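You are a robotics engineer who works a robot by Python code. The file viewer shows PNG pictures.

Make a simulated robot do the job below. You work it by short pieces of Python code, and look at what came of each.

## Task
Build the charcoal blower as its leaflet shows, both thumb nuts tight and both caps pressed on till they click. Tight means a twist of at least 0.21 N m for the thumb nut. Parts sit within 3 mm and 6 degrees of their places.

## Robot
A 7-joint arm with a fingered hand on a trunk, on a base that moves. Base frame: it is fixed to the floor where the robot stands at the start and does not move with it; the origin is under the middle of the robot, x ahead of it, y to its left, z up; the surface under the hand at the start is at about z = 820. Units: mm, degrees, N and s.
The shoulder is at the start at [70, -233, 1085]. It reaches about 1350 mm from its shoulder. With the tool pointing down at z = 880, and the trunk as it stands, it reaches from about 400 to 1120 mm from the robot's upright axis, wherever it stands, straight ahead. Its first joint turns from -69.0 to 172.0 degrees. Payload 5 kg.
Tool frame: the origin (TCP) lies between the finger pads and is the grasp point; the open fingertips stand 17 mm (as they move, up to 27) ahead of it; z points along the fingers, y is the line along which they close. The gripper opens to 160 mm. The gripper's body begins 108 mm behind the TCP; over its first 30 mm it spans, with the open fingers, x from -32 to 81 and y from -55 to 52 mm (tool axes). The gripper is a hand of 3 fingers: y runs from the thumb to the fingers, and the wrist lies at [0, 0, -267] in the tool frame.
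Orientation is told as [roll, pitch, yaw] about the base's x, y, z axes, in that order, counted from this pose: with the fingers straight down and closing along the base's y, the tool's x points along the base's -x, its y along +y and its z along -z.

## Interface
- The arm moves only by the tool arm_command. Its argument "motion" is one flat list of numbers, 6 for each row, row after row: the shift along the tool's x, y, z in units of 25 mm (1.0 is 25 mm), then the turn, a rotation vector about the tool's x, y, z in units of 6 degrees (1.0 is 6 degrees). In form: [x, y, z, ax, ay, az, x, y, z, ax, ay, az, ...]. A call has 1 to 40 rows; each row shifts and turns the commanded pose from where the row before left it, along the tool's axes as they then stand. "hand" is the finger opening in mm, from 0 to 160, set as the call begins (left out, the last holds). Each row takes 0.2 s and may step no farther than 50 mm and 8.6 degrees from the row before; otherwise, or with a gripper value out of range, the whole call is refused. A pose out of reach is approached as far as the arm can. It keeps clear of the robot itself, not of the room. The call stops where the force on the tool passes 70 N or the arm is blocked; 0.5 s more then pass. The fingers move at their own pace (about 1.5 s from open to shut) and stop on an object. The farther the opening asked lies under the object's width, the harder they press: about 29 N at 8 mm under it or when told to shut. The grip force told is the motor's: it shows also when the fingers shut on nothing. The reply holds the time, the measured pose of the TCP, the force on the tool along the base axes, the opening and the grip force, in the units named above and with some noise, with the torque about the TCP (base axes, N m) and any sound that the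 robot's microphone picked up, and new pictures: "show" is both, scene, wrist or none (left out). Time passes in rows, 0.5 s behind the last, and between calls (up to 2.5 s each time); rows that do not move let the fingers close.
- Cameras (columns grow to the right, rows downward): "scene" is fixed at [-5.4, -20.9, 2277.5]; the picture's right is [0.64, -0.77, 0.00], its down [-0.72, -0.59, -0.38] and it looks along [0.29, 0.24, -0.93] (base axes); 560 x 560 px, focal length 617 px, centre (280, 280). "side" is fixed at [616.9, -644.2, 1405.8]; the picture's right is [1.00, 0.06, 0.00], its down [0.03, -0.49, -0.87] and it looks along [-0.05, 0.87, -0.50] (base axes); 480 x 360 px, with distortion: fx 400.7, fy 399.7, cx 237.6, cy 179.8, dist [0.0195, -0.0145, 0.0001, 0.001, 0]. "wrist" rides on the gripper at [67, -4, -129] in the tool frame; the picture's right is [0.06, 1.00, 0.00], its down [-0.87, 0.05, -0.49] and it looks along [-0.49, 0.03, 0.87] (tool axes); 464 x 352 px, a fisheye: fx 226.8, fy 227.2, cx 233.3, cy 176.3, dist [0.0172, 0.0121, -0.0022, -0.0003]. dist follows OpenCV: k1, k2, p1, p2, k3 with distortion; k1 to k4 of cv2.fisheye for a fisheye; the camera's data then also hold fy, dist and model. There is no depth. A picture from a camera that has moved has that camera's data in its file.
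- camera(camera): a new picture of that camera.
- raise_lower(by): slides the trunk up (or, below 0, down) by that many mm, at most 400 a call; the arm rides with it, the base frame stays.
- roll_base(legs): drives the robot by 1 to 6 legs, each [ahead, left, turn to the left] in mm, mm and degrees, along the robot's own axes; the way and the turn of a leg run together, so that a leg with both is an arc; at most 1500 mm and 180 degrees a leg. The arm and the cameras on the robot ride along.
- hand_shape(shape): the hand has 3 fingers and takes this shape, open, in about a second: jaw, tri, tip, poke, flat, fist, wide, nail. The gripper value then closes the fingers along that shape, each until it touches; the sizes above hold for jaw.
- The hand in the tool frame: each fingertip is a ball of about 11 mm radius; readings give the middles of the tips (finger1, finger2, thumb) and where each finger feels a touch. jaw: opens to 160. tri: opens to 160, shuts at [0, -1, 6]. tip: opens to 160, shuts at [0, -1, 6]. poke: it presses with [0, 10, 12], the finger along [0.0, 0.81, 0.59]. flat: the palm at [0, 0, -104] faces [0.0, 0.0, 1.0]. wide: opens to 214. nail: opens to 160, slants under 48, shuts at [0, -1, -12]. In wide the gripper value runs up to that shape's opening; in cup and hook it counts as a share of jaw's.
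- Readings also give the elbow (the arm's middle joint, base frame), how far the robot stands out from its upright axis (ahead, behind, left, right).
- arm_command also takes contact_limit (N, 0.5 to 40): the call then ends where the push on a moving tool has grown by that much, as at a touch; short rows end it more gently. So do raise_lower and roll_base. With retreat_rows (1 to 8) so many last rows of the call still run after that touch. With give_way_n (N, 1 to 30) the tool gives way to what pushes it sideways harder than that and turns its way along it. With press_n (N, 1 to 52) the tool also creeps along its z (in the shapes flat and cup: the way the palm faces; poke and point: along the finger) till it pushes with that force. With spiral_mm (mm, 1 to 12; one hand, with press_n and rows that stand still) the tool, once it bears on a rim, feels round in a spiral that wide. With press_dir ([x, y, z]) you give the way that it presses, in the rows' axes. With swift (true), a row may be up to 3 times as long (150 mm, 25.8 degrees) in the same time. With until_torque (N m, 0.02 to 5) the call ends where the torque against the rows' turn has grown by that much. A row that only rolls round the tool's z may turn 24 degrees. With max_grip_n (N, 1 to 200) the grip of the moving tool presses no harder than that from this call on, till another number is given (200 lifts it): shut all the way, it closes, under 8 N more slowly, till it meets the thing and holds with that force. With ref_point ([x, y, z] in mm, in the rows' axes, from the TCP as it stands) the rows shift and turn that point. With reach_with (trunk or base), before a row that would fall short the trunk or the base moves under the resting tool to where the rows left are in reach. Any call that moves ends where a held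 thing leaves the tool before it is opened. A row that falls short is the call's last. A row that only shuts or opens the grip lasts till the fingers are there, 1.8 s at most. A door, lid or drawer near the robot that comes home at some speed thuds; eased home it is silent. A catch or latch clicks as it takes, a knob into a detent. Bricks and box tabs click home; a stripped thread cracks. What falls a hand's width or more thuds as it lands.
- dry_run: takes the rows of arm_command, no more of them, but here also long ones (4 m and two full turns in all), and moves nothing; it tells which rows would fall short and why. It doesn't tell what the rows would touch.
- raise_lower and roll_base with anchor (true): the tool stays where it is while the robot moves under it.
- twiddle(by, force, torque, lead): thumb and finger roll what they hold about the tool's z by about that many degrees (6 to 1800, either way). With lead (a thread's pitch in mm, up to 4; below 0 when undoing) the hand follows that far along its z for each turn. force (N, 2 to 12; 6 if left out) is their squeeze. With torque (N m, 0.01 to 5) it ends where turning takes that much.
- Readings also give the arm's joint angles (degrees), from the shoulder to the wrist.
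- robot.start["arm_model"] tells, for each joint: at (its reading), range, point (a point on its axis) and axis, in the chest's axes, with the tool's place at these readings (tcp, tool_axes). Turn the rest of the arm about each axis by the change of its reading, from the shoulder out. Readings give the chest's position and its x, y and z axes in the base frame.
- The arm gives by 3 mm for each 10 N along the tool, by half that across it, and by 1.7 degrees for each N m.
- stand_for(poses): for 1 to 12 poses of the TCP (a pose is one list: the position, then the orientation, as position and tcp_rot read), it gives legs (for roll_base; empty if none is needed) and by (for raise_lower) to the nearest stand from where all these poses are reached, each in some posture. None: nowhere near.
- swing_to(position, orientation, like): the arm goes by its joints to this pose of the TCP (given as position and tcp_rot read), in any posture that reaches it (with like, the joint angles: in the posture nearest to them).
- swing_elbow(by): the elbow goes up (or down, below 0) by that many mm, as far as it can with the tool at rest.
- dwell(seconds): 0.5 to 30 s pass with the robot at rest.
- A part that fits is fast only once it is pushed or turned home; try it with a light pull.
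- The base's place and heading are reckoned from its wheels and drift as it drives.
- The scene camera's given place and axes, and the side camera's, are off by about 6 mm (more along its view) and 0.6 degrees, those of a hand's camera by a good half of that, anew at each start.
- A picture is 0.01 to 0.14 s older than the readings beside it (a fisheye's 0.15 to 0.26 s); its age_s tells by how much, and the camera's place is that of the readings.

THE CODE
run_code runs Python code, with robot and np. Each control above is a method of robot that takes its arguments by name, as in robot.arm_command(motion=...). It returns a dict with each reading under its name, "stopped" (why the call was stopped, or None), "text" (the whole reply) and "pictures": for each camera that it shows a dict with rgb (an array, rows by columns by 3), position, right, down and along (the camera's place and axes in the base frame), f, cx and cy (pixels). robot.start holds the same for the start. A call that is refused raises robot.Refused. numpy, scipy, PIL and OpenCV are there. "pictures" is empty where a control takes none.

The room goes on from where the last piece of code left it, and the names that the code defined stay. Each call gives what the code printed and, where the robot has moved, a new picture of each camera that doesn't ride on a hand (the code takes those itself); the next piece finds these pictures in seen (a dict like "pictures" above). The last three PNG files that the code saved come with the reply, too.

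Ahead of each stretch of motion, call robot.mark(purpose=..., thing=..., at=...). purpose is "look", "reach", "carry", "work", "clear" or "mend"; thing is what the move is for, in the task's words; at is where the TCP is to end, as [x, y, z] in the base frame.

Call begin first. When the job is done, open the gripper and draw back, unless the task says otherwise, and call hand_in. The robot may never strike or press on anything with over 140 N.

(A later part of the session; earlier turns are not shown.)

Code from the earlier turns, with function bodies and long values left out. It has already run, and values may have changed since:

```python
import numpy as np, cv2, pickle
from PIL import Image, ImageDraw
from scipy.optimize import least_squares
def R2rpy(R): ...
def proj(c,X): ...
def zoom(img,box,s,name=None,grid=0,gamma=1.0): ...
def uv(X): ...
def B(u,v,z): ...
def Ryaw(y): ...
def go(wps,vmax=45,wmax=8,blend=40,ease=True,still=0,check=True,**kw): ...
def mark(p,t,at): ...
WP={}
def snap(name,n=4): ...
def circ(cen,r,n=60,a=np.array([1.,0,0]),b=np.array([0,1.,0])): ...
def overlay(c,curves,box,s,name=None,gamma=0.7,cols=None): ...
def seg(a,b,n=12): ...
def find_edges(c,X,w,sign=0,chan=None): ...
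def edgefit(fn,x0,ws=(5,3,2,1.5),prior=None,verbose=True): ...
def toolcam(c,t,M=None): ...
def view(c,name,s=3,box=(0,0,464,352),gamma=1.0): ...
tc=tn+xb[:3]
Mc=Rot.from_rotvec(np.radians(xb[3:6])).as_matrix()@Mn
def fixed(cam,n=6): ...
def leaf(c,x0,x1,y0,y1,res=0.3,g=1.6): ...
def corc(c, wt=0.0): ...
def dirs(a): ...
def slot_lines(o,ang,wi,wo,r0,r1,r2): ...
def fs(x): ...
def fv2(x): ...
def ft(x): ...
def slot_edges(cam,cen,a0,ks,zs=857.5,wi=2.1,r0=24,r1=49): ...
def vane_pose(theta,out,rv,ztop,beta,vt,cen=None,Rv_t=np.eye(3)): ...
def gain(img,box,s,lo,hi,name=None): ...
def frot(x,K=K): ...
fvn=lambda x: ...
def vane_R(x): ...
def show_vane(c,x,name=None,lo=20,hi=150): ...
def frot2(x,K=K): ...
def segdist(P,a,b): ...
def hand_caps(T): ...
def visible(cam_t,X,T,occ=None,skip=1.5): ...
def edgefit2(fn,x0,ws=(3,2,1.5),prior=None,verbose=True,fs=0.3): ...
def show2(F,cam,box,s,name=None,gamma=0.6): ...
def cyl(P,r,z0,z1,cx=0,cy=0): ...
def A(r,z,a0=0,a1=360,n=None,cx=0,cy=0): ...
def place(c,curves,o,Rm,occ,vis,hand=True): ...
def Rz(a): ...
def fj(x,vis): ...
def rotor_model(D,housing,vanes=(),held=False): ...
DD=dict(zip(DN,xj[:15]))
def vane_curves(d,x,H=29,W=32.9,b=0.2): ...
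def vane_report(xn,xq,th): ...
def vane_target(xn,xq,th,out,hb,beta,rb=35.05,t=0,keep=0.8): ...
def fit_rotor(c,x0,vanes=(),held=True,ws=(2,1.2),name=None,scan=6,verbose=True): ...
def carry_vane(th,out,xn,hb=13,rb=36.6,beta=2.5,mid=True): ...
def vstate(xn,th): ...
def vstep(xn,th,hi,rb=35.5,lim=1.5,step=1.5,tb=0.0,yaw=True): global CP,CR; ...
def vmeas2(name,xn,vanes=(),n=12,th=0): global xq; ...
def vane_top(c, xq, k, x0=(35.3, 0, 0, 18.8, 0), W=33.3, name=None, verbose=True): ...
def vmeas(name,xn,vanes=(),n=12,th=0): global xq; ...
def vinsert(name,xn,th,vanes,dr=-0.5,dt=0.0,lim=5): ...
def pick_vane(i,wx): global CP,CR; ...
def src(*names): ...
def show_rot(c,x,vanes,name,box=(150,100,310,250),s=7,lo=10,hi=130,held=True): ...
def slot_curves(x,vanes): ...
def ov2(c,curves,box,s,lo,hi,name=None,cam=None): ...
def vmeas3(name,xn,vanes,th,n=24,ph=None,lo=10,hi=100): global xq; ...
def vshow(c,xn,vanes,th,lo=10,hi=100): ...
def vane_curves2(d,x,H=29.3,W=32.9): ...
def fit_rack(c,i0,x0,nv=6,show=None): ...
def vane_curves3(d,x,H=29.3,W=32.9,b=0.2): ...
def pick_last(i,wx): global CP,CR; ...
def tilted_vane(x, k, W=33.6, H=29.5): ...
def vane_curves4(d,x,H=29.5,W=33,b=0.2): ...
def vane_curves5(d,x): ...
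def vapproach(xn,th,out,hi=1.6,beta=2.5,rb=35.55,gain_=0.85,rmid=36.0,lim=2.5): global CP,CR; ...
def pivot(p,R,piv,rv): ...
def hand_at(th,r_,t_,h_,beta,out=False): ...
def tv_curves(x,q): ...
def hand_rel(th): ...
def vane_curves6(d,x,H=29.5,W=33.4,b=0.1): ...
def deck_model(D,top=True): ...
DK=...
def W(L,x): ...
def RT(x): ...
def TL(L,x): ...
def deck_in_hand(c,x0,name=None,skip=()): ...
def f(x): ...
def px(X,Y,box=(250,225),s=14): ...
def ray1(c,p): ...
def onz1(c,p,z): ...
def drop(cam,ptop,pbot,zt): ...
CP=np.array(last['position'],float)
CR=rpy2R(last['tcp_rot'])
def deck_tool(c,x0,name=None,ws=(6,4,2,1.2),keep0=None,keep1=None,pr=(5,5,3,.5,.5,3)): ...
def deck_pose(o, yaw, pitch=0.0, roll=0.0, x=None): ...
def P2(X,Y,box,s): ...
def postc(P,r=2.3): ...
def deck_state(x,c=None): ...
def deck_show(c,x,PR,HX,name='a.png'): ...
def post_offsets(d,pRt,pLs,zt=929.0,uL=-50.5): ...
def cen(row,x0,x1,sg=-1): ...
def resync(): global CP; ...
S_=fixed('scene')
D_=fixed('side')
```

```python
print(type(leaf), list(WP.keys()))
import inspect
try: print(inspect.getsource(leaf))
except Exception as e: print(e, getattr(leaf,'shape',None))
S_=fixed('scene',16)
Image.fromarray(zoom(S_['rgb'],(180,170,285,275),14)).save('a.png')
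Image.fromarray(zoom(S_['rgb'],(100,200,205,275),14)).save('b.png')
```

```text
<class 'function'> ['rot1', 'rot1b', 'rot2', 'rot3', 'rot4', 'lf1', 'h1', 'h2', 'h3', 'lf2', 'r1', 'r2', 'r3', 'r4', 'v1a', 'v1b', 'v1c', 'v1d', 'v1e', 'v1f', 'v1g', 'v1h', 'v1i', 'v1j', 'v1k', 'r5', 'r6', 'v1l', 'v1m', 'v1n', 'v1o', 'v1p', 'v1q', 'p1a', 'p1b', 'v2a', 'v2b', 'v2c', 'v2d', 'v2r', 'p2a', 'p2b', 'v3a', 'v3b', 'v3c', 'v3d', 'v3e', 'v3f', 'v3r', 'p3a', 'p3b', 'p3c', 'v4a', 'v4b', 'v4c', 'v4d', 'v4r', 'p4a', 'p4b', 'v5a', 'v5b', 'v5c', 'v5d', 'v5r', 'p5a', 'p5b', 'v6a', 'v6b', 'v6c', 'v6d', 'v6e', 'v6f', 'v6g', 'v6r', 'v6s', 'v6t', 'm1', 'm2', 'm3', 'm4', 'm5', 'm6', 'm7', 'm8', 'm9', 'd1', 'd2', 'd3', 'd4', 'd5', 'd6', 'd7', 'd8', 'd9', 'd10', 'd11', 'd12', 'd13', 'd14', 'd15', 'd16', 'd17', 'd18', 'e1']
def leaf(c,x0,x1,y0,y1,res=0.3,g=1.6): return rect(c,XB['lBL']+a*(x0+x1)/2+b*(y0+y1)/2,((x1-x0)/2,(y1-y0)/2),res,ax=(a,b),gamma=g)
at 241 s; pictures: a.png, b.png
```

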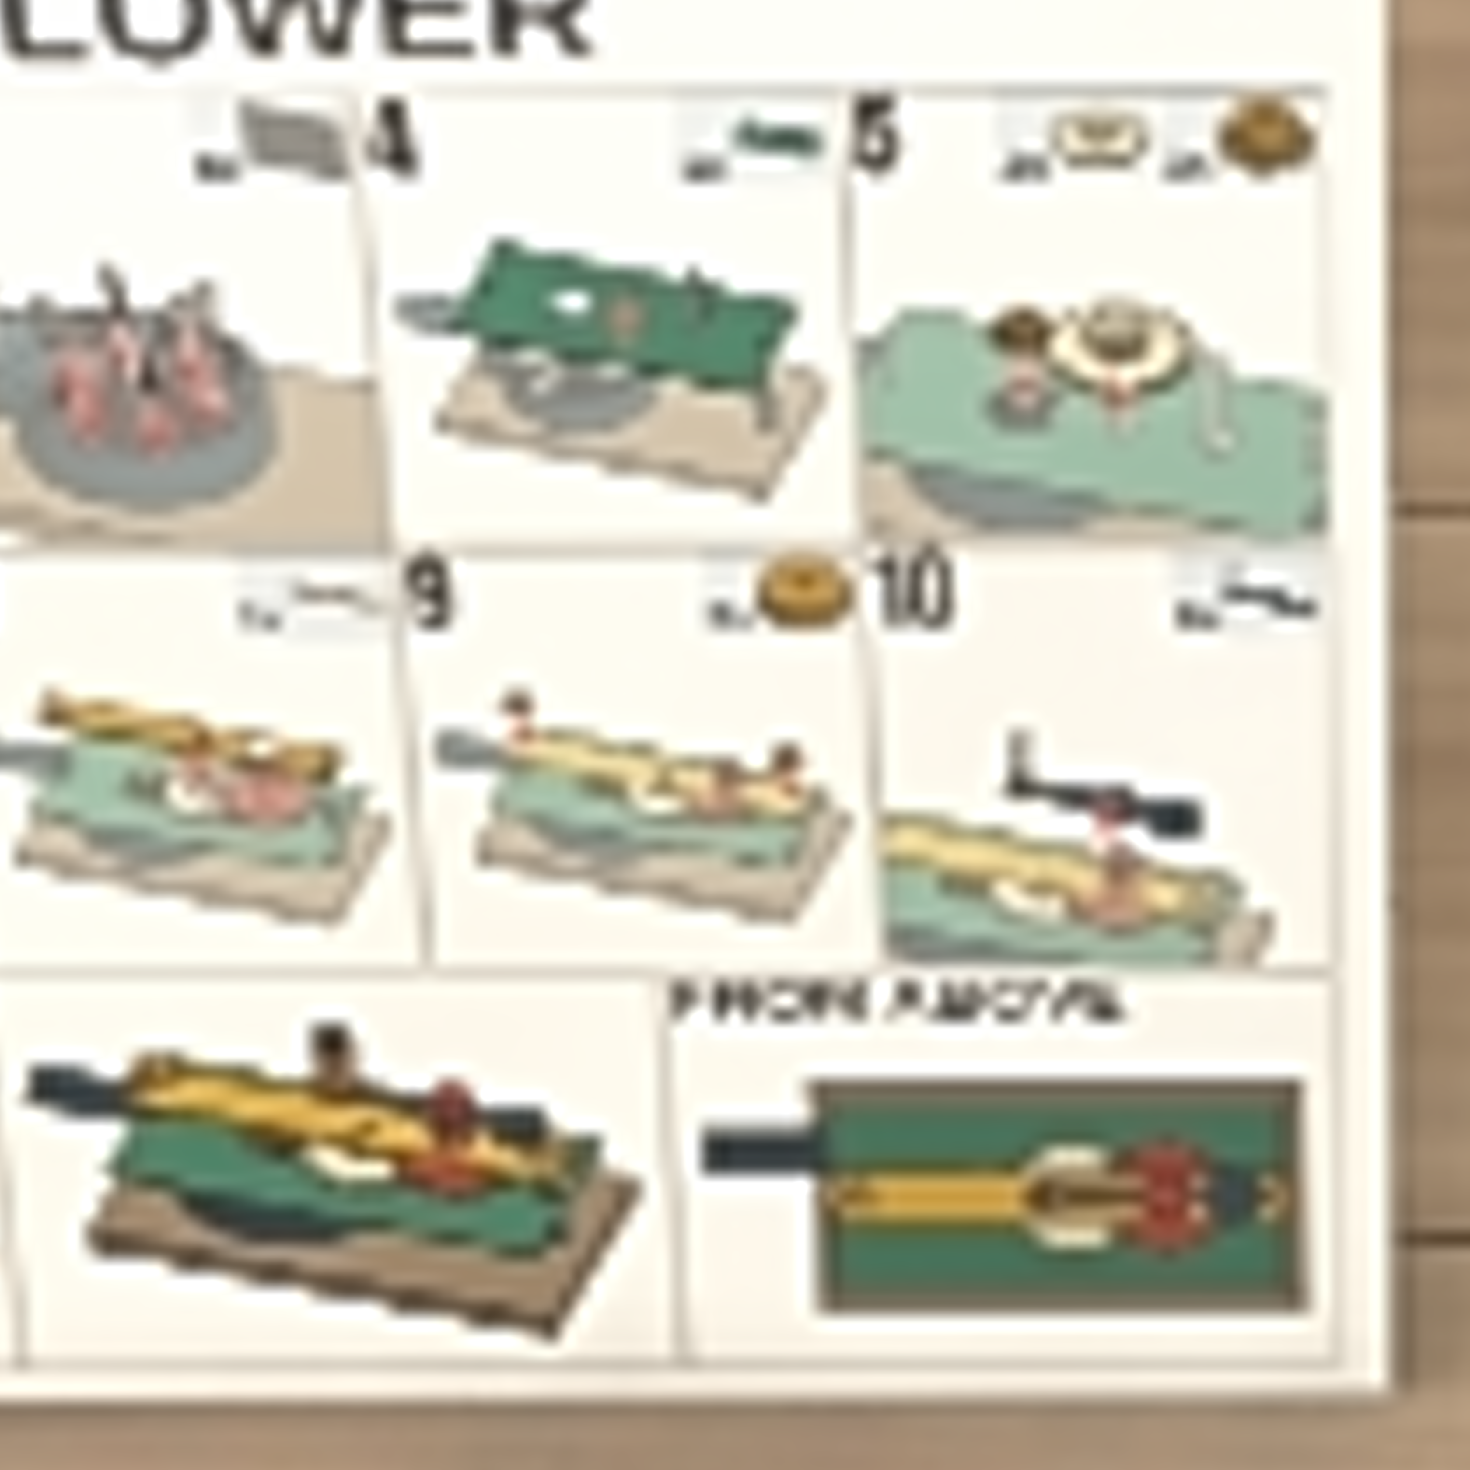

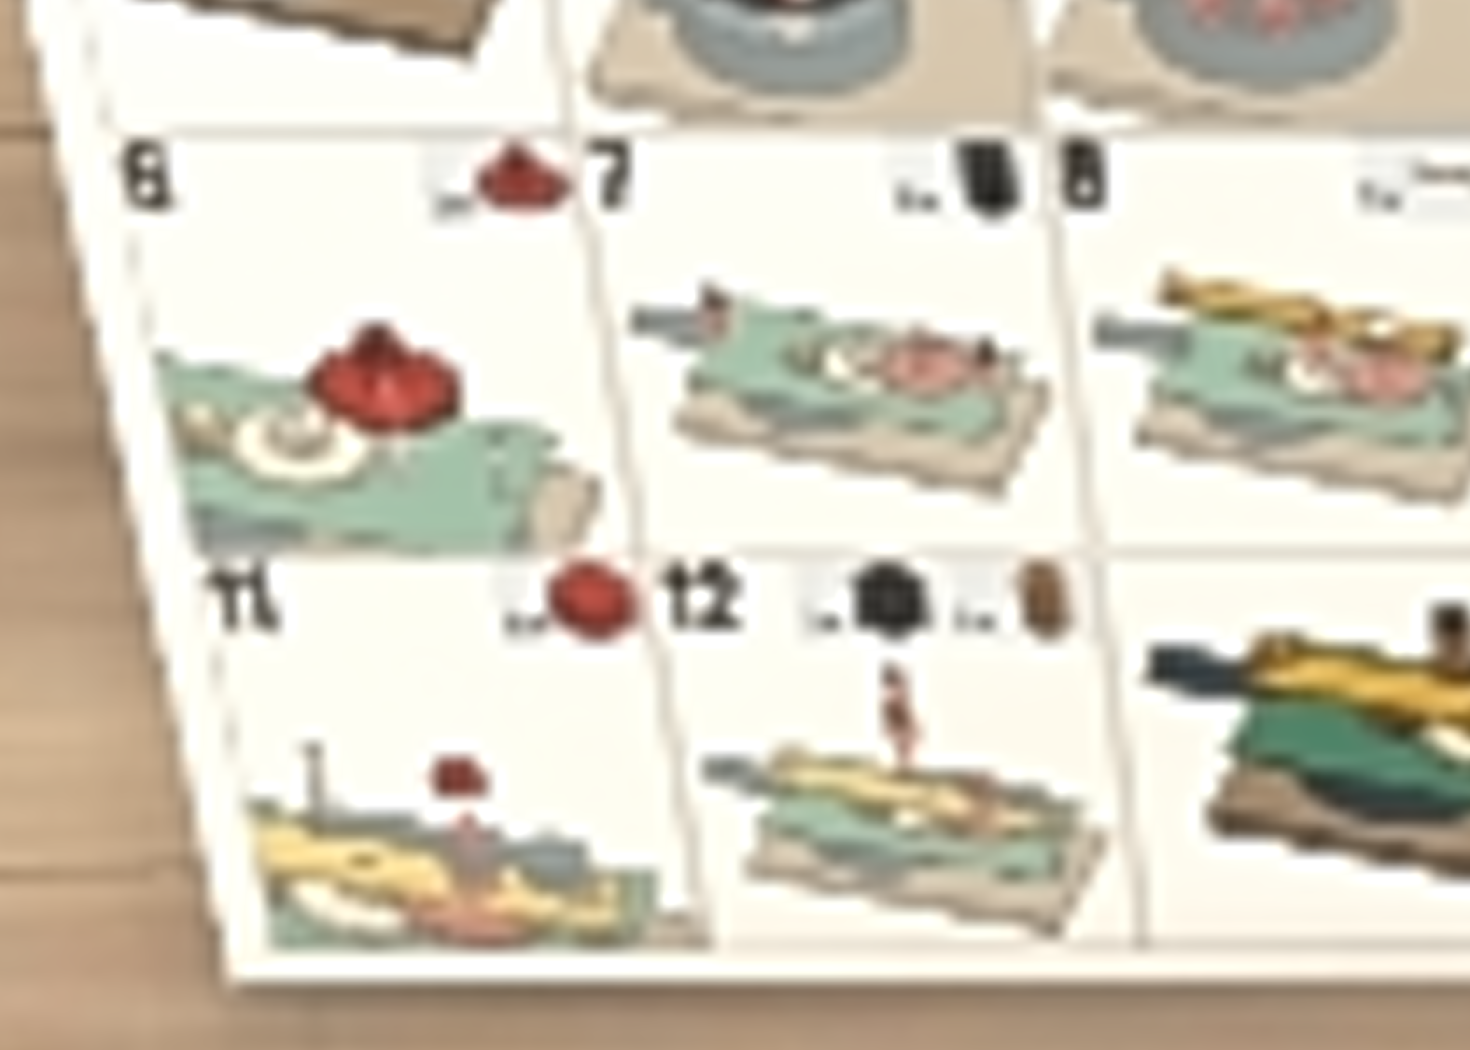

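```python
D_=fixed('side',16)
p=proj(D_,B(373.8,391.4,830)[None])[0]; q=proj(S_,B(373.8,391.4,830)[None])[0]; print(p,q)
bx=(int(p[0])-16,int(p[1])-16,int(p[0])+16,int(p[1])+16); bs=(int(q[0])-14,int(q[1])-14,int(q[0])+14,int(q[1])+14); print(bx,bs)
a=zoom(D_['rgb'],bx,24,gamma=0.7); b=zoom(S_['rgb'],bs,27.43,gamma=0.8)
print(a.shape,b.shape)
Image.fromarray(np.hstack([a[:768],b[:768]])).save('a.png')
print(uv(np.array(D_['position'])),uv(np.array(S_['position'])))
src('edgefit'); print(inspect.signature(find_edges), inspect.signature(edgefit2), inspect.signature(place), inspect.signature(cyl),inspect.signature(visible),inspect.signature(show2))
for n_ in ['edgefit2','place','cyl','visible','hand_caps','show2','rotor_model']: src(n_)
```

```text
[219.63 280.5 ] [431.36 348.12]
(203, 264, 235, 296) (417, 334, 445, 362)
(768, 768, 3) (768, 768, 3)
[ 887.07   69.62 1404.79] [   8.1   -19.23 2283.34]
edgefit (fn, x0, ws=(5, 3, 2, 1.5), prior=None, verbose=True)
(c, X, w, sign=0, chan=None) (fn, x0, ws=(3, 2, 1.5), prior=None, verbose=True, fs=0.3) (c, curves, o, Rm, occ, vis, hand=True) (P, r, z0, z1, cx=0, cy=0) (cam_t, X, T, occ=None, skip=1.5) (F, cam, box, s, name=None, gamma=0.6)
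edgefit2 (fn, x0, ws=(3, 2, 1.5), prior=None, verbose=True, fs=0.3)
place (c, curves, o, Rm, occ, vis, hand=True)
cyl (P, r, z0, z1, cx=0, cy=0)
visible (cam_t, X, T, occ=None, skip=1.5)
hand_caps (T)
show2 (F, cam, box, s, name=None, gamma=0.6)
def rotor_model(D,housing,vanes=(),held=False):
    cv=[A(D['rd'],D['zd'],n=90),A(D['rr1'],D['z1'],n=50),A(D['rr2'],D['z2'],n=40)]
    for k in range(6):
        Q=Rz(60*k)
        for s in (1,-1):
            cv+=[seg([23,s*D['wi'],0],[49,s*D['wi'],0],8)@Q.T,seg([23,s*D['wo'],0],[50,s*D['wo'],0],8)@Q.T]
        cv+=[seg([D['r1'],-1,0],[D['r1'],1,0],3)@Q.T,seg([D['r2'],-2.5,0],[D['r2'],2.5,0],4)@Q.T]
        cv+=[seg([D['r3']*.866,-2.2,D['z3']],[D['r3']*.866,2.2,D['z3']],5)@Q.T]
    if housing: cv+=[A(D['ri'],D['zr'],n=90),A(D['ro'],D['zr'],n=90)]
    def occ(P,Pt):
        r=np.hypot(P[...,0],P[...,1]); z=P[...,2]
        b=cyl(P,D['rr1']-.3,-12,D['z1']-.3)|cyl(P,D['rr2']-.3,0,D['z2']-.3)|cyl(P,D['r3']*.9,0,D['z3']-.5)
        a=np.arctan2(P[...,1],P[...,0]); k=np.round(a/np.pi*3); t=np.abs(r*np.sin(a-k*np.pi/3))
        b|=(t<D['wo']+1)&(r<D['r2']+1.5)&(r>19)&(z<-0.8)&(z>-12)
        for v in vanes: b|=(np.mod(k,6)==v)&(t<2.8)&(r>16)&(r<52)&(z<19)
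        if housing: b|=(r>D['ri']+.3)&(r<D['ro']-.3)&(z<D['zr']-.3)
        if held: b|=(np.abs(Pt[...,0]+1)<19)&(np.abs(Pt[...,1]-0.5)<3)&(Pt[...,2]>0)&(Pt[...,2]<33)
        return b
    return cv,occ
at 241 s; pictures: a.png
```

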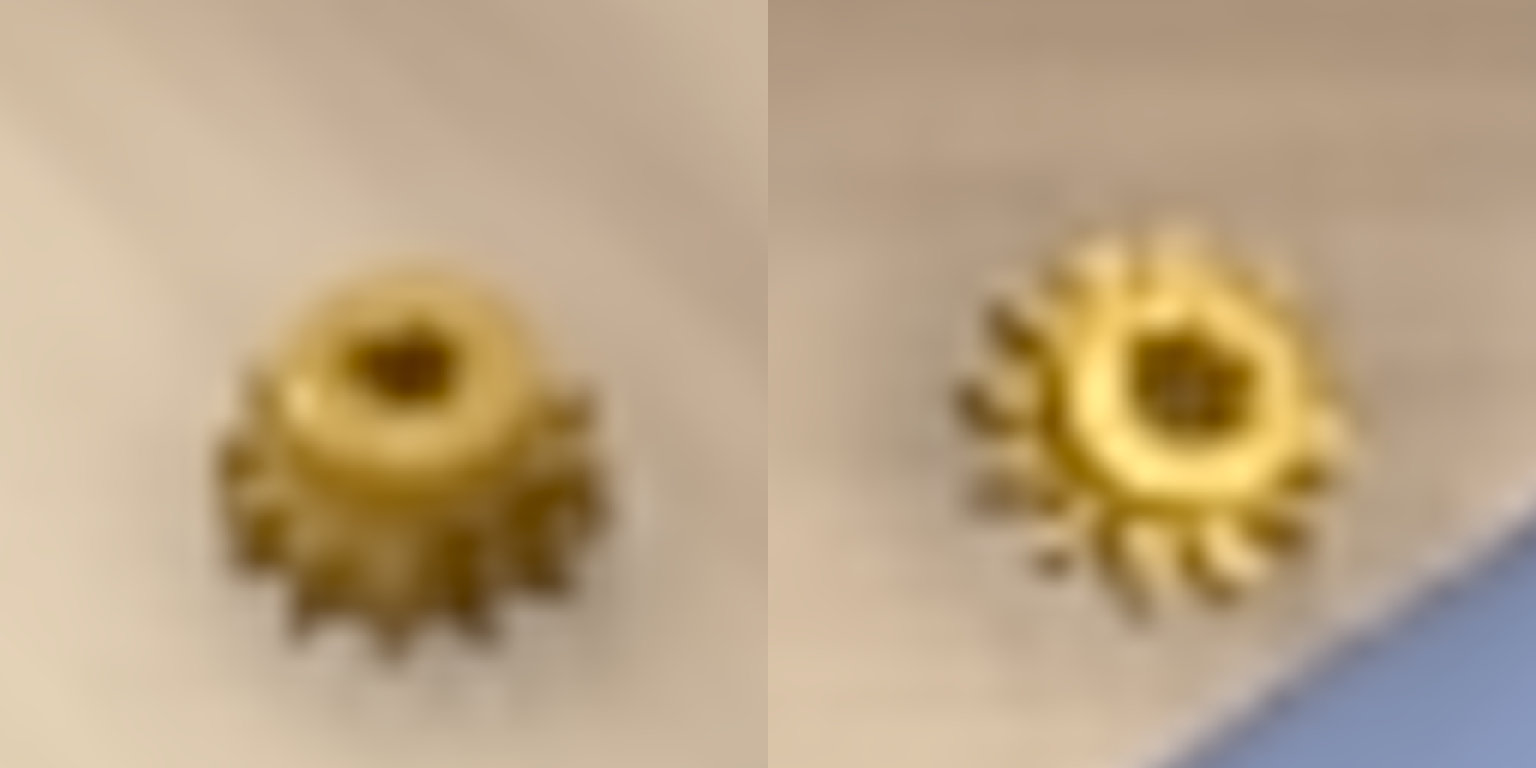

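```python
c=snap('e2',12)
o=B(75.3,458.5,881.8); x0=np.r_[CR.T@(o-CP),0,0,0]
xe=deck_tool(c,x0,'a.png',pr=(5,5,3,1,1,3)); print(xe)
gain(c['rgb'],(198,146,248,196),22,0,255,'b.png')
Image.fromarray(zoom(c['rgb'],(198,146,248,196),22,gamma=0.5)).save('c.png')
print(DD)
```

```text
fit [ -3.19  -6.18 102.77  -0.49  -0.31   0.07] sd [0.09 0.06 0.13 0.2  0.09 0.03] n 140 med|r| 0.11
deck origin [ 74.67 458.11 882.23] yaw 1.19
[ -3.19  -6.18 102.77  -0.49  -0.31   0.07]
{'zd': np.float64(-10.671356264529996), 'rd': np.float64(55.1741882765057), 'wi': np.float64(1.8083316537430805), 'wo': np.float64(4.309920159357839), 'r1': np.float64(52.52278876550397), 'r2': np.float64(54.80905530716081), 'z1': np.float64(7.615245294982292), 'rr1': np.float64(16.88350955568014), 'z2': np.float64(25.73635784509844), 'rr2': np.float64(10.35042614557836), 'z3': np.float64(43.54613511611021), 'r3': np.float64(6.012433295878945), 'zr': np.float64(19.965543427434095), 'ri': np.float64(57.398966298006286), 'ro': np.float64(63.65530825873892)}
at 241 s; pictures: a.png, b.png, c.png
```

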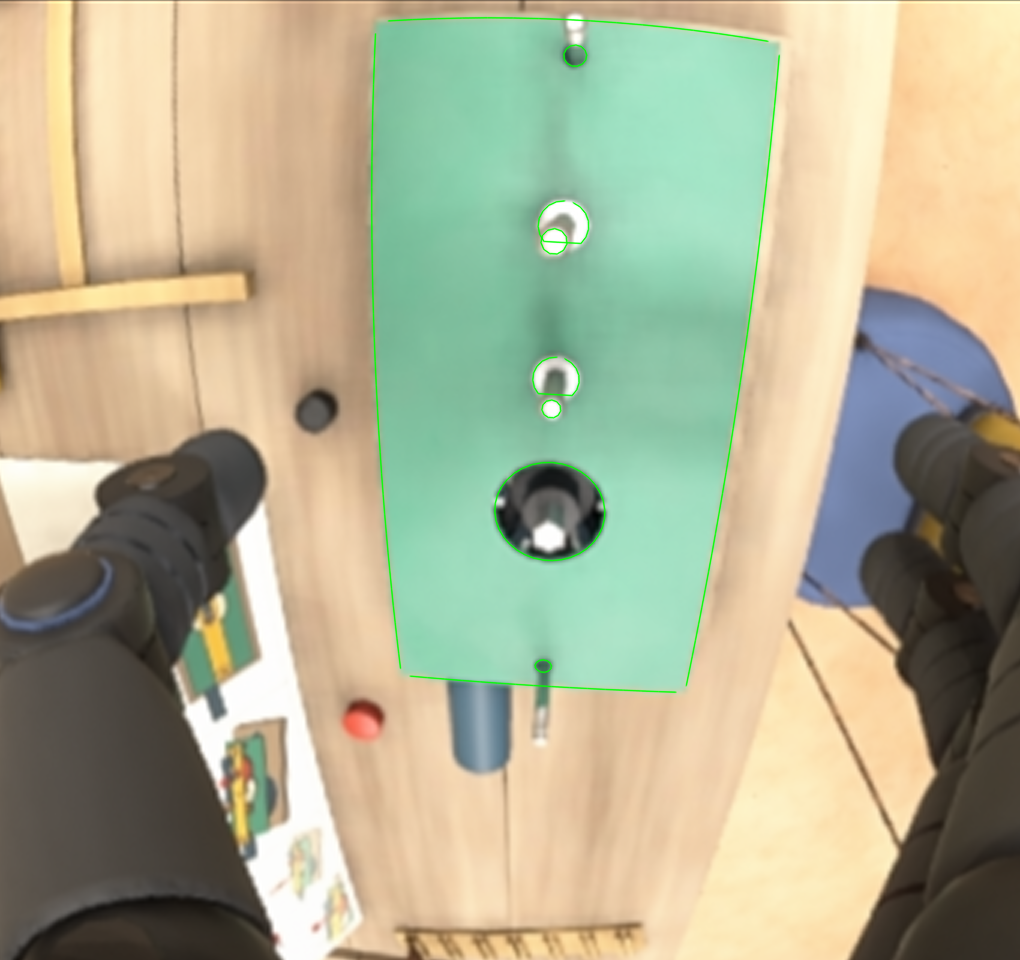

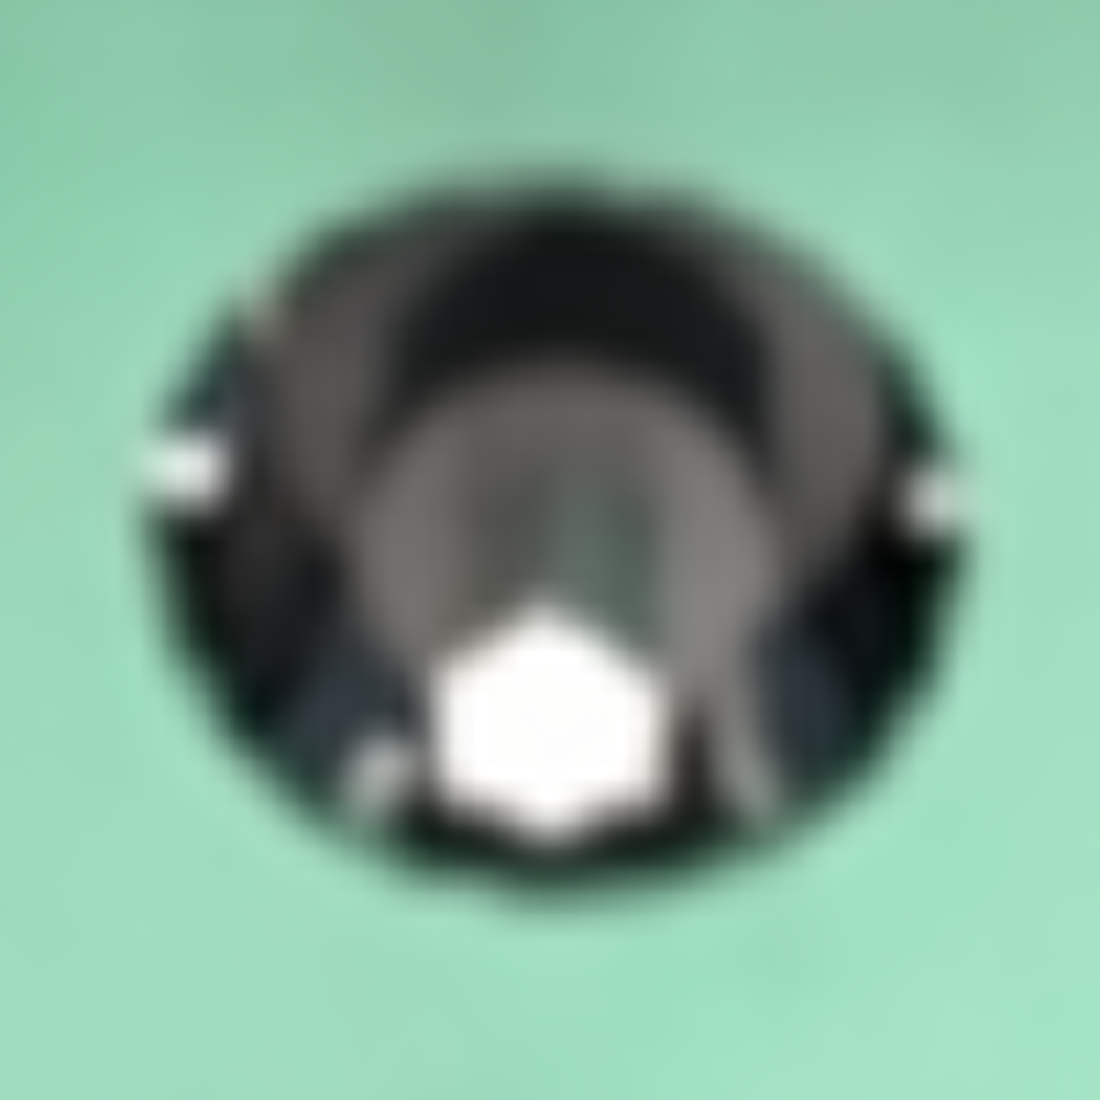

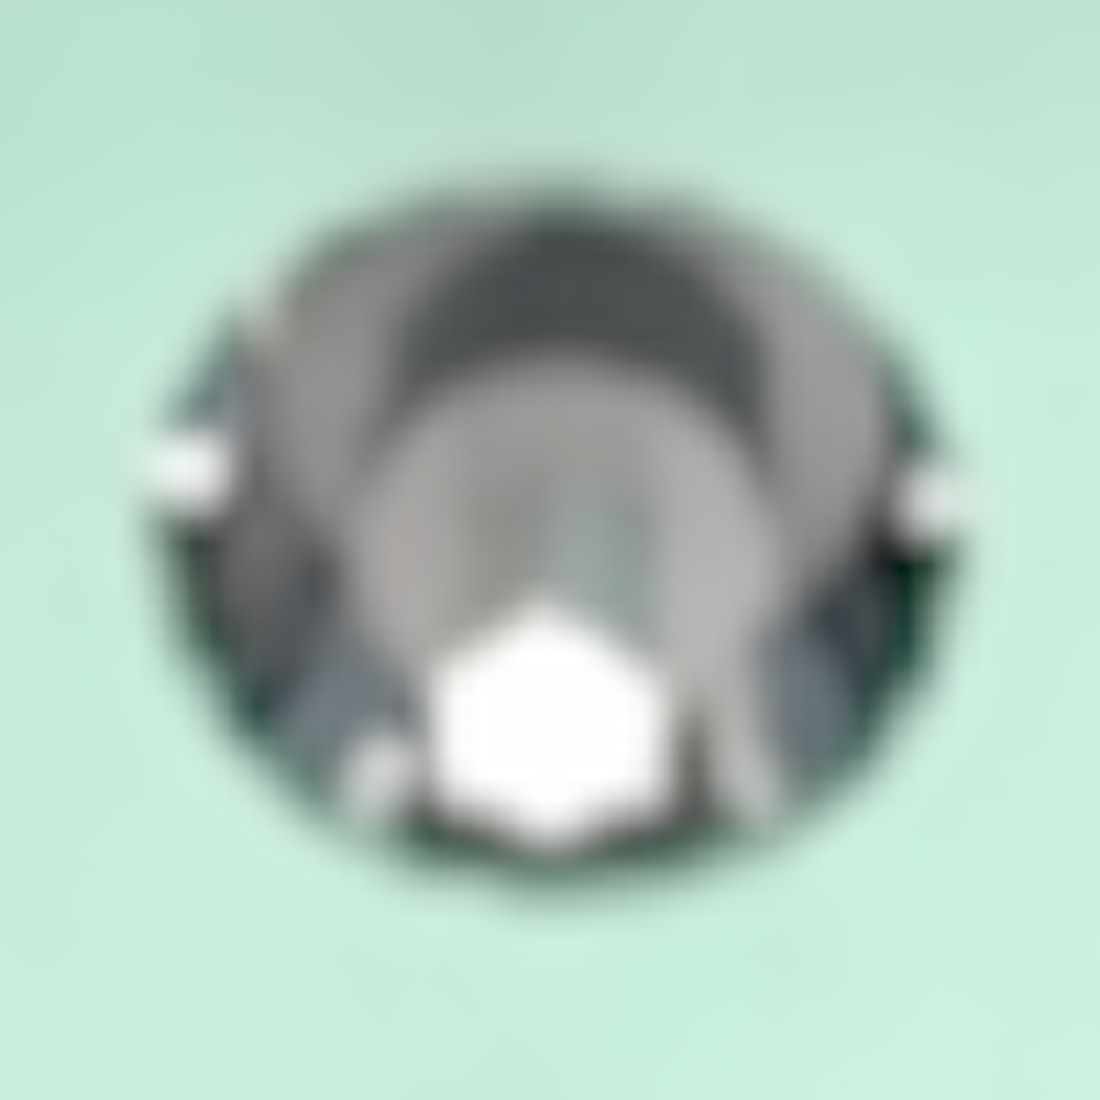

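```python
def hexc(r,ph,z,cx=0,cy=0,n=5,m=0.2):
    out=[]
    for k in range(6):
        a,b=np.radians(ph+60*k),np.radians(ph+60*k+60)
        p=np.array([r*np.cos(a),r*np.sin(a),0]); q=np.array([r*np.cos(b),r*np.sin(b),0])
        out.append(seg(p+(q-p)*m,q+(p-q)*m,n)+np.array([cx,cy,z]))
    return out
t=toolcam(c,tc,Mc)
f=lambda x:[(t,l) for l in TL(hexc(x[2],x[3],19.8,x[0],x[1]),xe)]
xh=edgefit(f,[-51.5,0,6,1],ws=(2,1.5,1.2),prior=[2,2,1,10]); print(xh)
f2=lambda x:[(t,l) for l in TL([circ([x[0],x[1],x[3]],x[2],40)[np.r_[0:14,26:40]][np.r_[14:28,0:14]]],xe)]
xh2=edgefit(f2,[-51.5,0,10.3,2.0],ws=(2,1.5,1.2),prior=[2,2,1,.1]); print(xh2)
overlay(t,TL(hexc(xh[2],xh[3],19.8,xh[0],xh[1],m=0)+[circ([xh2[0],xh2[1],xh2[3]],xh2[2])],xe),(198,146,248,196),20,'a.png',0.7)
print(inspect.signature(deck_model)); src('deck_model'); print(DK)
for nm,z in (('L',45.5),('R',45.5),('S',33),('T',71.6)): pass
Image.fromarray(np.hstack([zoom(c['rgb'],(205,215,235,255),20,gamma=1.5),zoom(c['rgb'],(215,0,245,40),20,gamma=1.5)])).save('b.png')
```

```text
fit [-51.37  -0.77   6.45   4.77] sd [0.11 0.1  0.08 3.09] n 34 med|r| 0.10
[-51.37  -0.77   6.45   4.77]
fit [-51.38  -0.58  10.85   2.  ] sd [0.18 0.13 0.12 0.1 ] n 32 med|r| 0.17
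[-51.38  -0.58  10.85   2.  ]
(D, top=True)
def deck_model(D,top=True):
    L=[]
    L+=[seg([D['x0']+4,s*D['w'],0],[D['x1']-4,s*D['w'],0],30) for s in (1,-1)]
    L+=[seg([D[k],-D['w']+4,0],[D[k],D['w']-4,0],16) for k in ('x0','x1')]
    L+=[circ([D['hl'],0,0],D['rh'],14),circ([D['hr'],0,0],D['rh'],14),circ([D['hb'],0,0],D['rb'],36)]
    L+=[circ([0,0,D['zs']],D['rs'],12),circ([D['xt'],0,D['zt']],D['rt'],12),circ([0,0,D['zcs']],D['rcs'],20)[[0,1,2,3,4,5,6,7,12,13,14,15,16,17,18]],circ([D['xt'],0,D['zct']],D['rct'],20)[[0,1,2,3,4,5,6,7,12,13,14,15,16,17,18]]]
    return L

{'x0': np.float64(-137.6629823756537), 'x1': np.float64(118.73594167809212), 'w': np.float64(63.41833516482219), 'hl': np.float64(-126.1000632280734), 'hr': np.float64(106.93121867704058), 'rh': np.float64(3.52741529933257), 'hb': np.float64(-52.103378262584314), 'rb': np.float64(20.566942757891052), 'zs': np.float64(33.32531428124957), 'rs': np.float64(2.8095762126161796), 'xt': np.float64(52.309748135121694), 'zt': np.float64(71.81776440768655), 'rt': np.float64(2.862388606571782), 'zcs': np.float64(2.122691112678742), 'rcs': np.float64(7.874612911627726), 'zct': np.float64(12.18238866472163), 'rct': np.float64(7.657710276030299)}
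at 241 s; pictures: a.png, b.png
```

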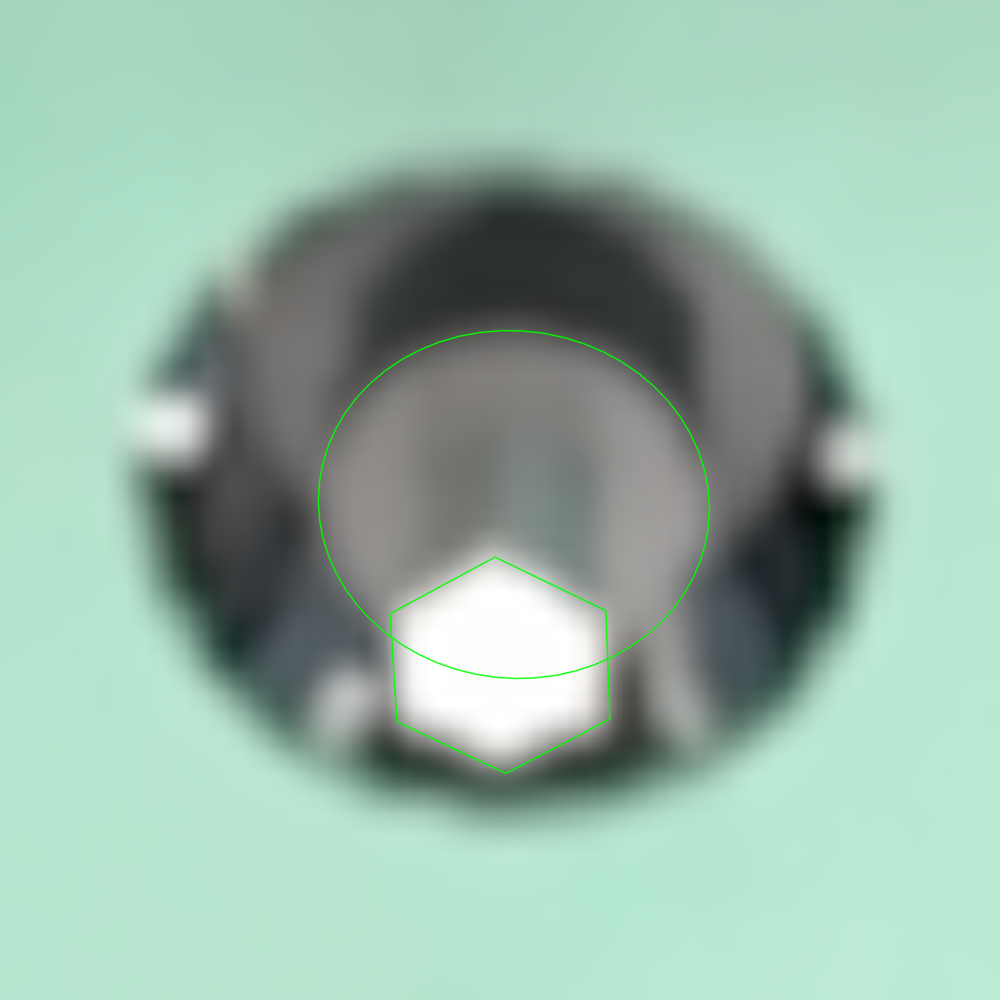

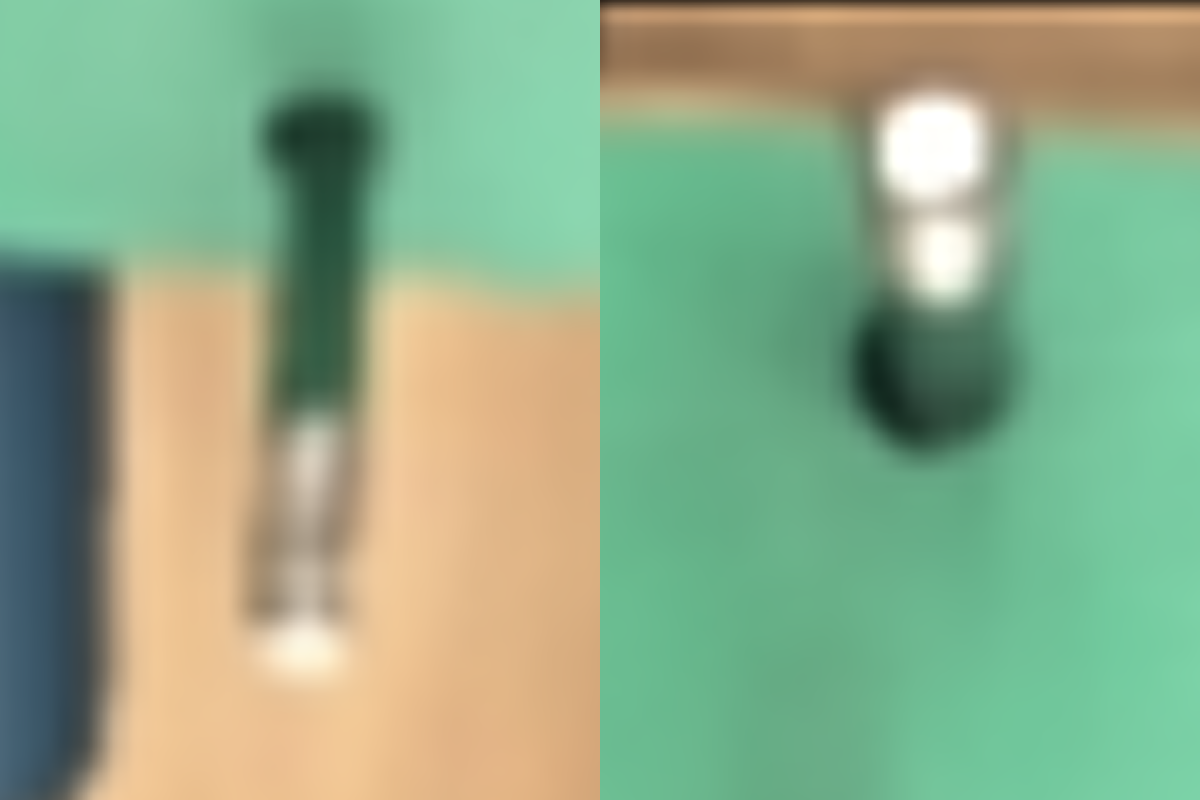

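```python
HEXD=np.array([-51.4,-0.7]); HEXPH=3.3
tg=B(373.8,394.4,880)
mark('reach','pinion',B(373.8,394.4,844))
r=go([(B(215,440,985),Ryaw(130.7)),(B(360,398,925),Ryaw(130.7)),(tg,Ryaw(130.7))],vmax=45,blend=50,still=2,hand=56,max_grip_n=15)
c=snap('n1',10); view(c,'a.png',3)
p=proj(corc(c),B(373.8,391.4,835)[None])[0]; print(p)
bx=(int(p[0])-32,int(p[1])-32,int(p[0])+32,int(p[1])+32); print(bx); Image.fromarray(zoom(c['rgb'],bx,16)).save('b.png')
```

```text
t=244.0 uv=[373.94 394.09 880.2 ] rot=[-0.1, 0.1, 130.7] F=[0.7, 0.3, -0.8] T=[-0.02, 0.01, 0.0] w=54.2 g=0.1 stop=None
   tips [[14.8, 37.7, 8.3], [-14.9, 37.6, 7.5], [0.1, -40.2, 4.3]] J [104.4, 81.6, -123.0, 121.2, -72.9, -8.2, -60.1] ['mean force: [0.45, 0.52, -0.61]', "joints allow a turn about the tool's z of: [230.0, -110.0]"]
   meas-cmd [ 0.14 -0.31  0.2 ] [-0.01 -0.14  0.  ]
[234.23 143.14]
(202, 111, 266, 175)
at 244 s; pictures: scene, side, a.png, b.png
```

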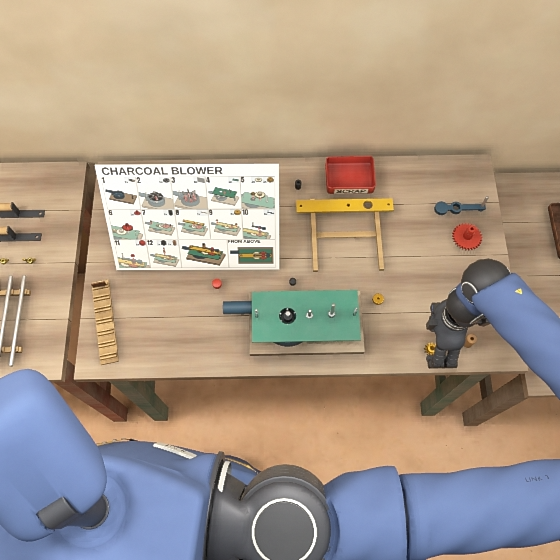

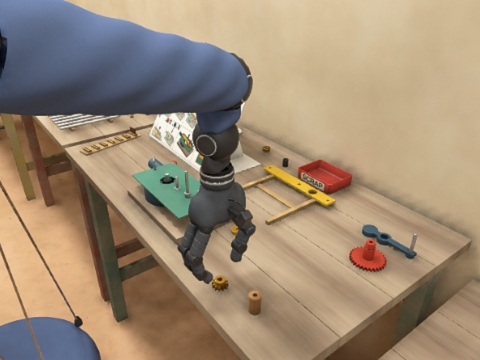

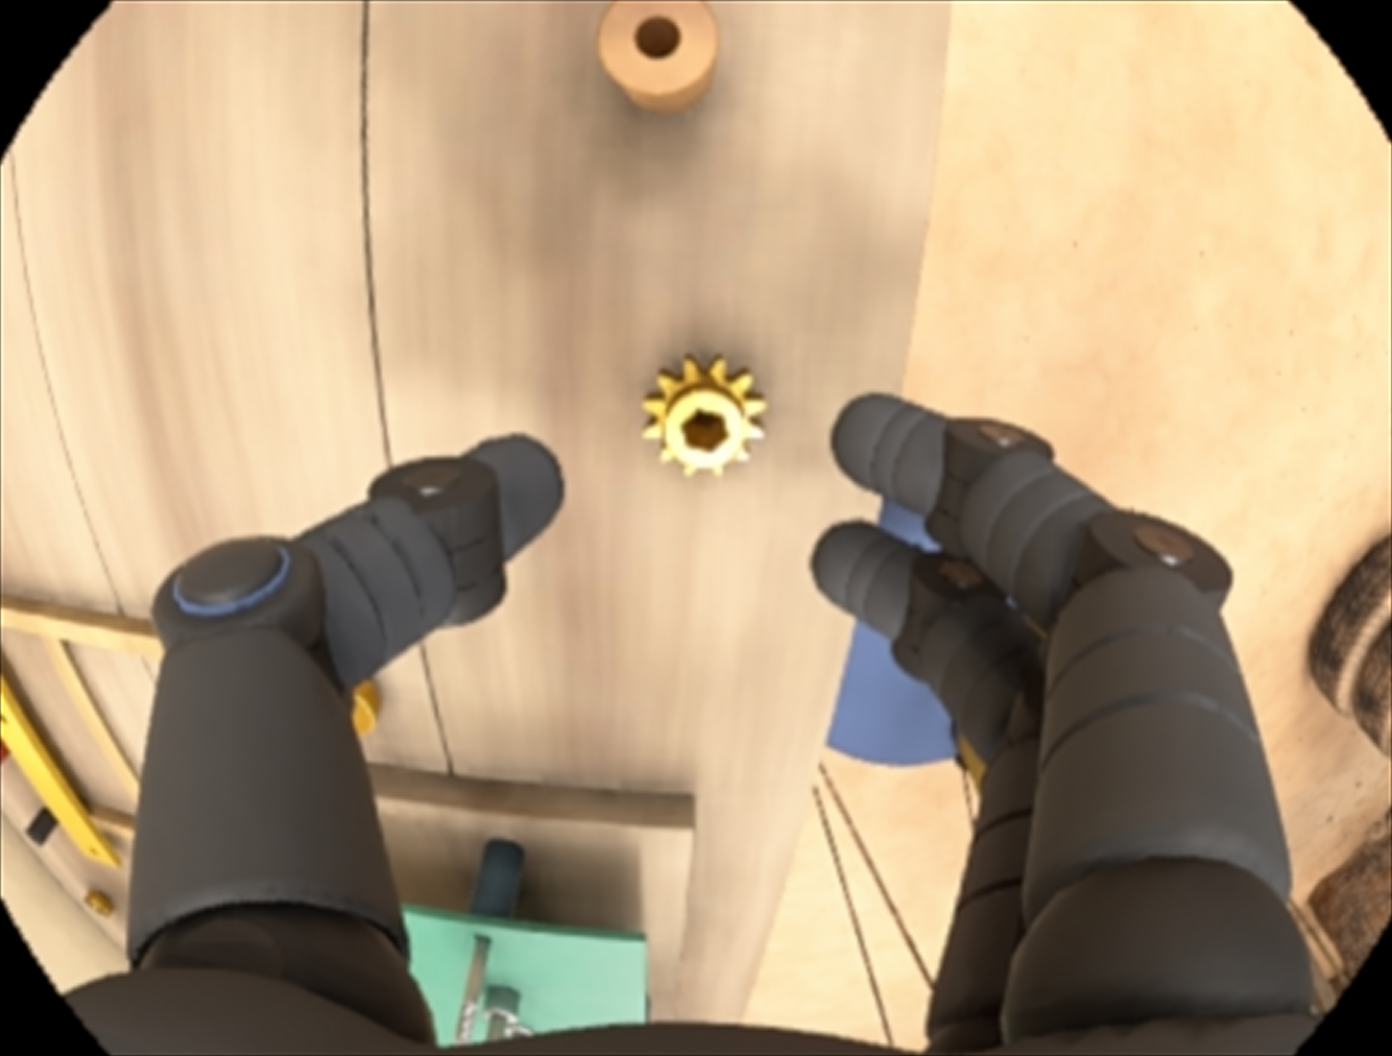

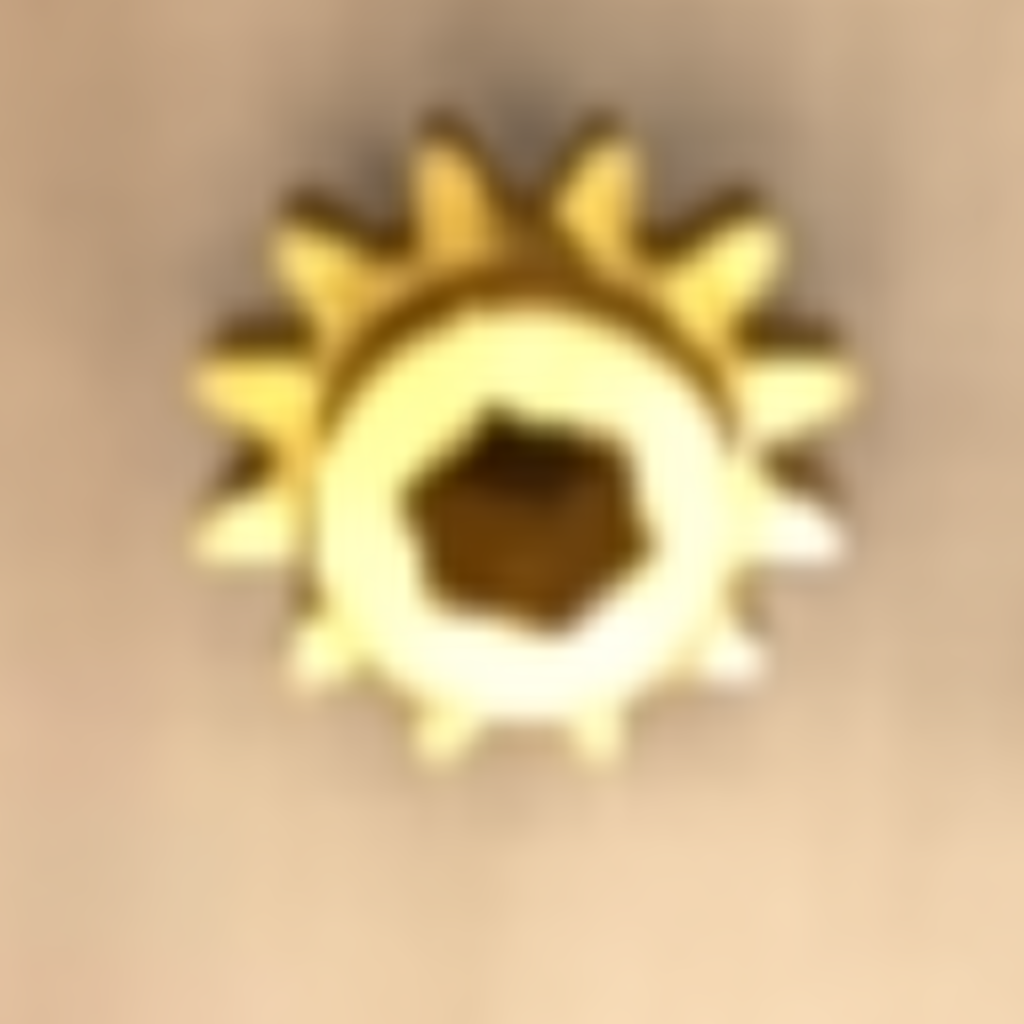

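```python
def teeth(n,r0,r1,w0,w1,z,ks=None,ph=0,m=4):
    L=[]
    for k in (range(n) if ks is None else ks):
        Q=Rz(ph+360/n*k)
        L+=[seg([r0,s*w0,z],[r1,s*w1,z],m)@Q.T for s in (1,-1)]
    return L
cam=corc(c)
bx=(202,111,266,175)
tips=[(440,135),(615,140),(775,225),(862,385),(845,550),(762,680),(607,768),(437,772),(297,683),(195,550),(192,382),(275,232)]
hexv=[(495,402),(622,432),(657,548),(562,637),(437,603),(400,495)]
def resid(x):
    u_,v_,ph,zt,rt,zh,rx=x
    out=[]
    for k,p_ in enumerate(tips):
        a=ph-30*k; out+=list(proj(cam,(B(u_,v_,zt)+rt*dirs(a)[0])[None])[0]-P2(*p_,bx,16))
    for k,p_ in enumerate(hexv):
        a=ph-60*k; out+=list(proj(cam,(B(u_,v_,zh)+rx*dirs(a)[0])[None])[0]-P2(*p_,bx,16))
    out.append((zh-ZH)*5)
    return out
for ZH in (838,840,842):
    s=least_squares(resid,[374,391,15,831,17.5,841,6.3]); print(s.x,np.abs(s.fun).mean())
# teeth bottom: dark tips
ZH=840; s=least_squares(resid,[374,391,15,831,17.5,841,6.3]); u_,v_,ph,zt,rt,zh,rx=s.x
for k,p_ in enumerate([(437,108),(612,108),(762,188)]):
    f=lambda z: proj(cam,(B(u_,v_,z[0])+rt*dirs(ph-30*k)[0])[None])[0]-P2(*p_,bx,16)
    print(least_squares(f,[822]).x)
D_=fixed('side',16)
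def pin_model(zt,zh,zb):
    return [circ([0,0,zh],11.3)]+hexc(rx,0,zh,m=0)+teeth(12,13.3,rt,2.2,0.7,zt)+teeth(12,13.3,rt,2.2,0.7,zb)
L=W(pin_model(zt-821.5,zh-821.5,0),[u_,v_,821.5,ph])
a=overlay(cam,L,bx,12,None,1.0); b=overlay(D_,L,(203,264,235,296),24,None,0.7)
Image.fromarray(np.hstack([a,b])).save('a.png')
```

```text
[375.03 391.34  19.84 829.92  17.23 838.     6.28] 0.1976199080173402
[375.79 391.41  19.84 832.02  17.02 840.     6.2 ] 0.19761990847863684
[376.55 391.48  19.84 834.12  16.81 842.     6.13] 0.1976199078978127
[825.51]
[825.45]
[824.22]
at 244 s; pictures: a.png
```

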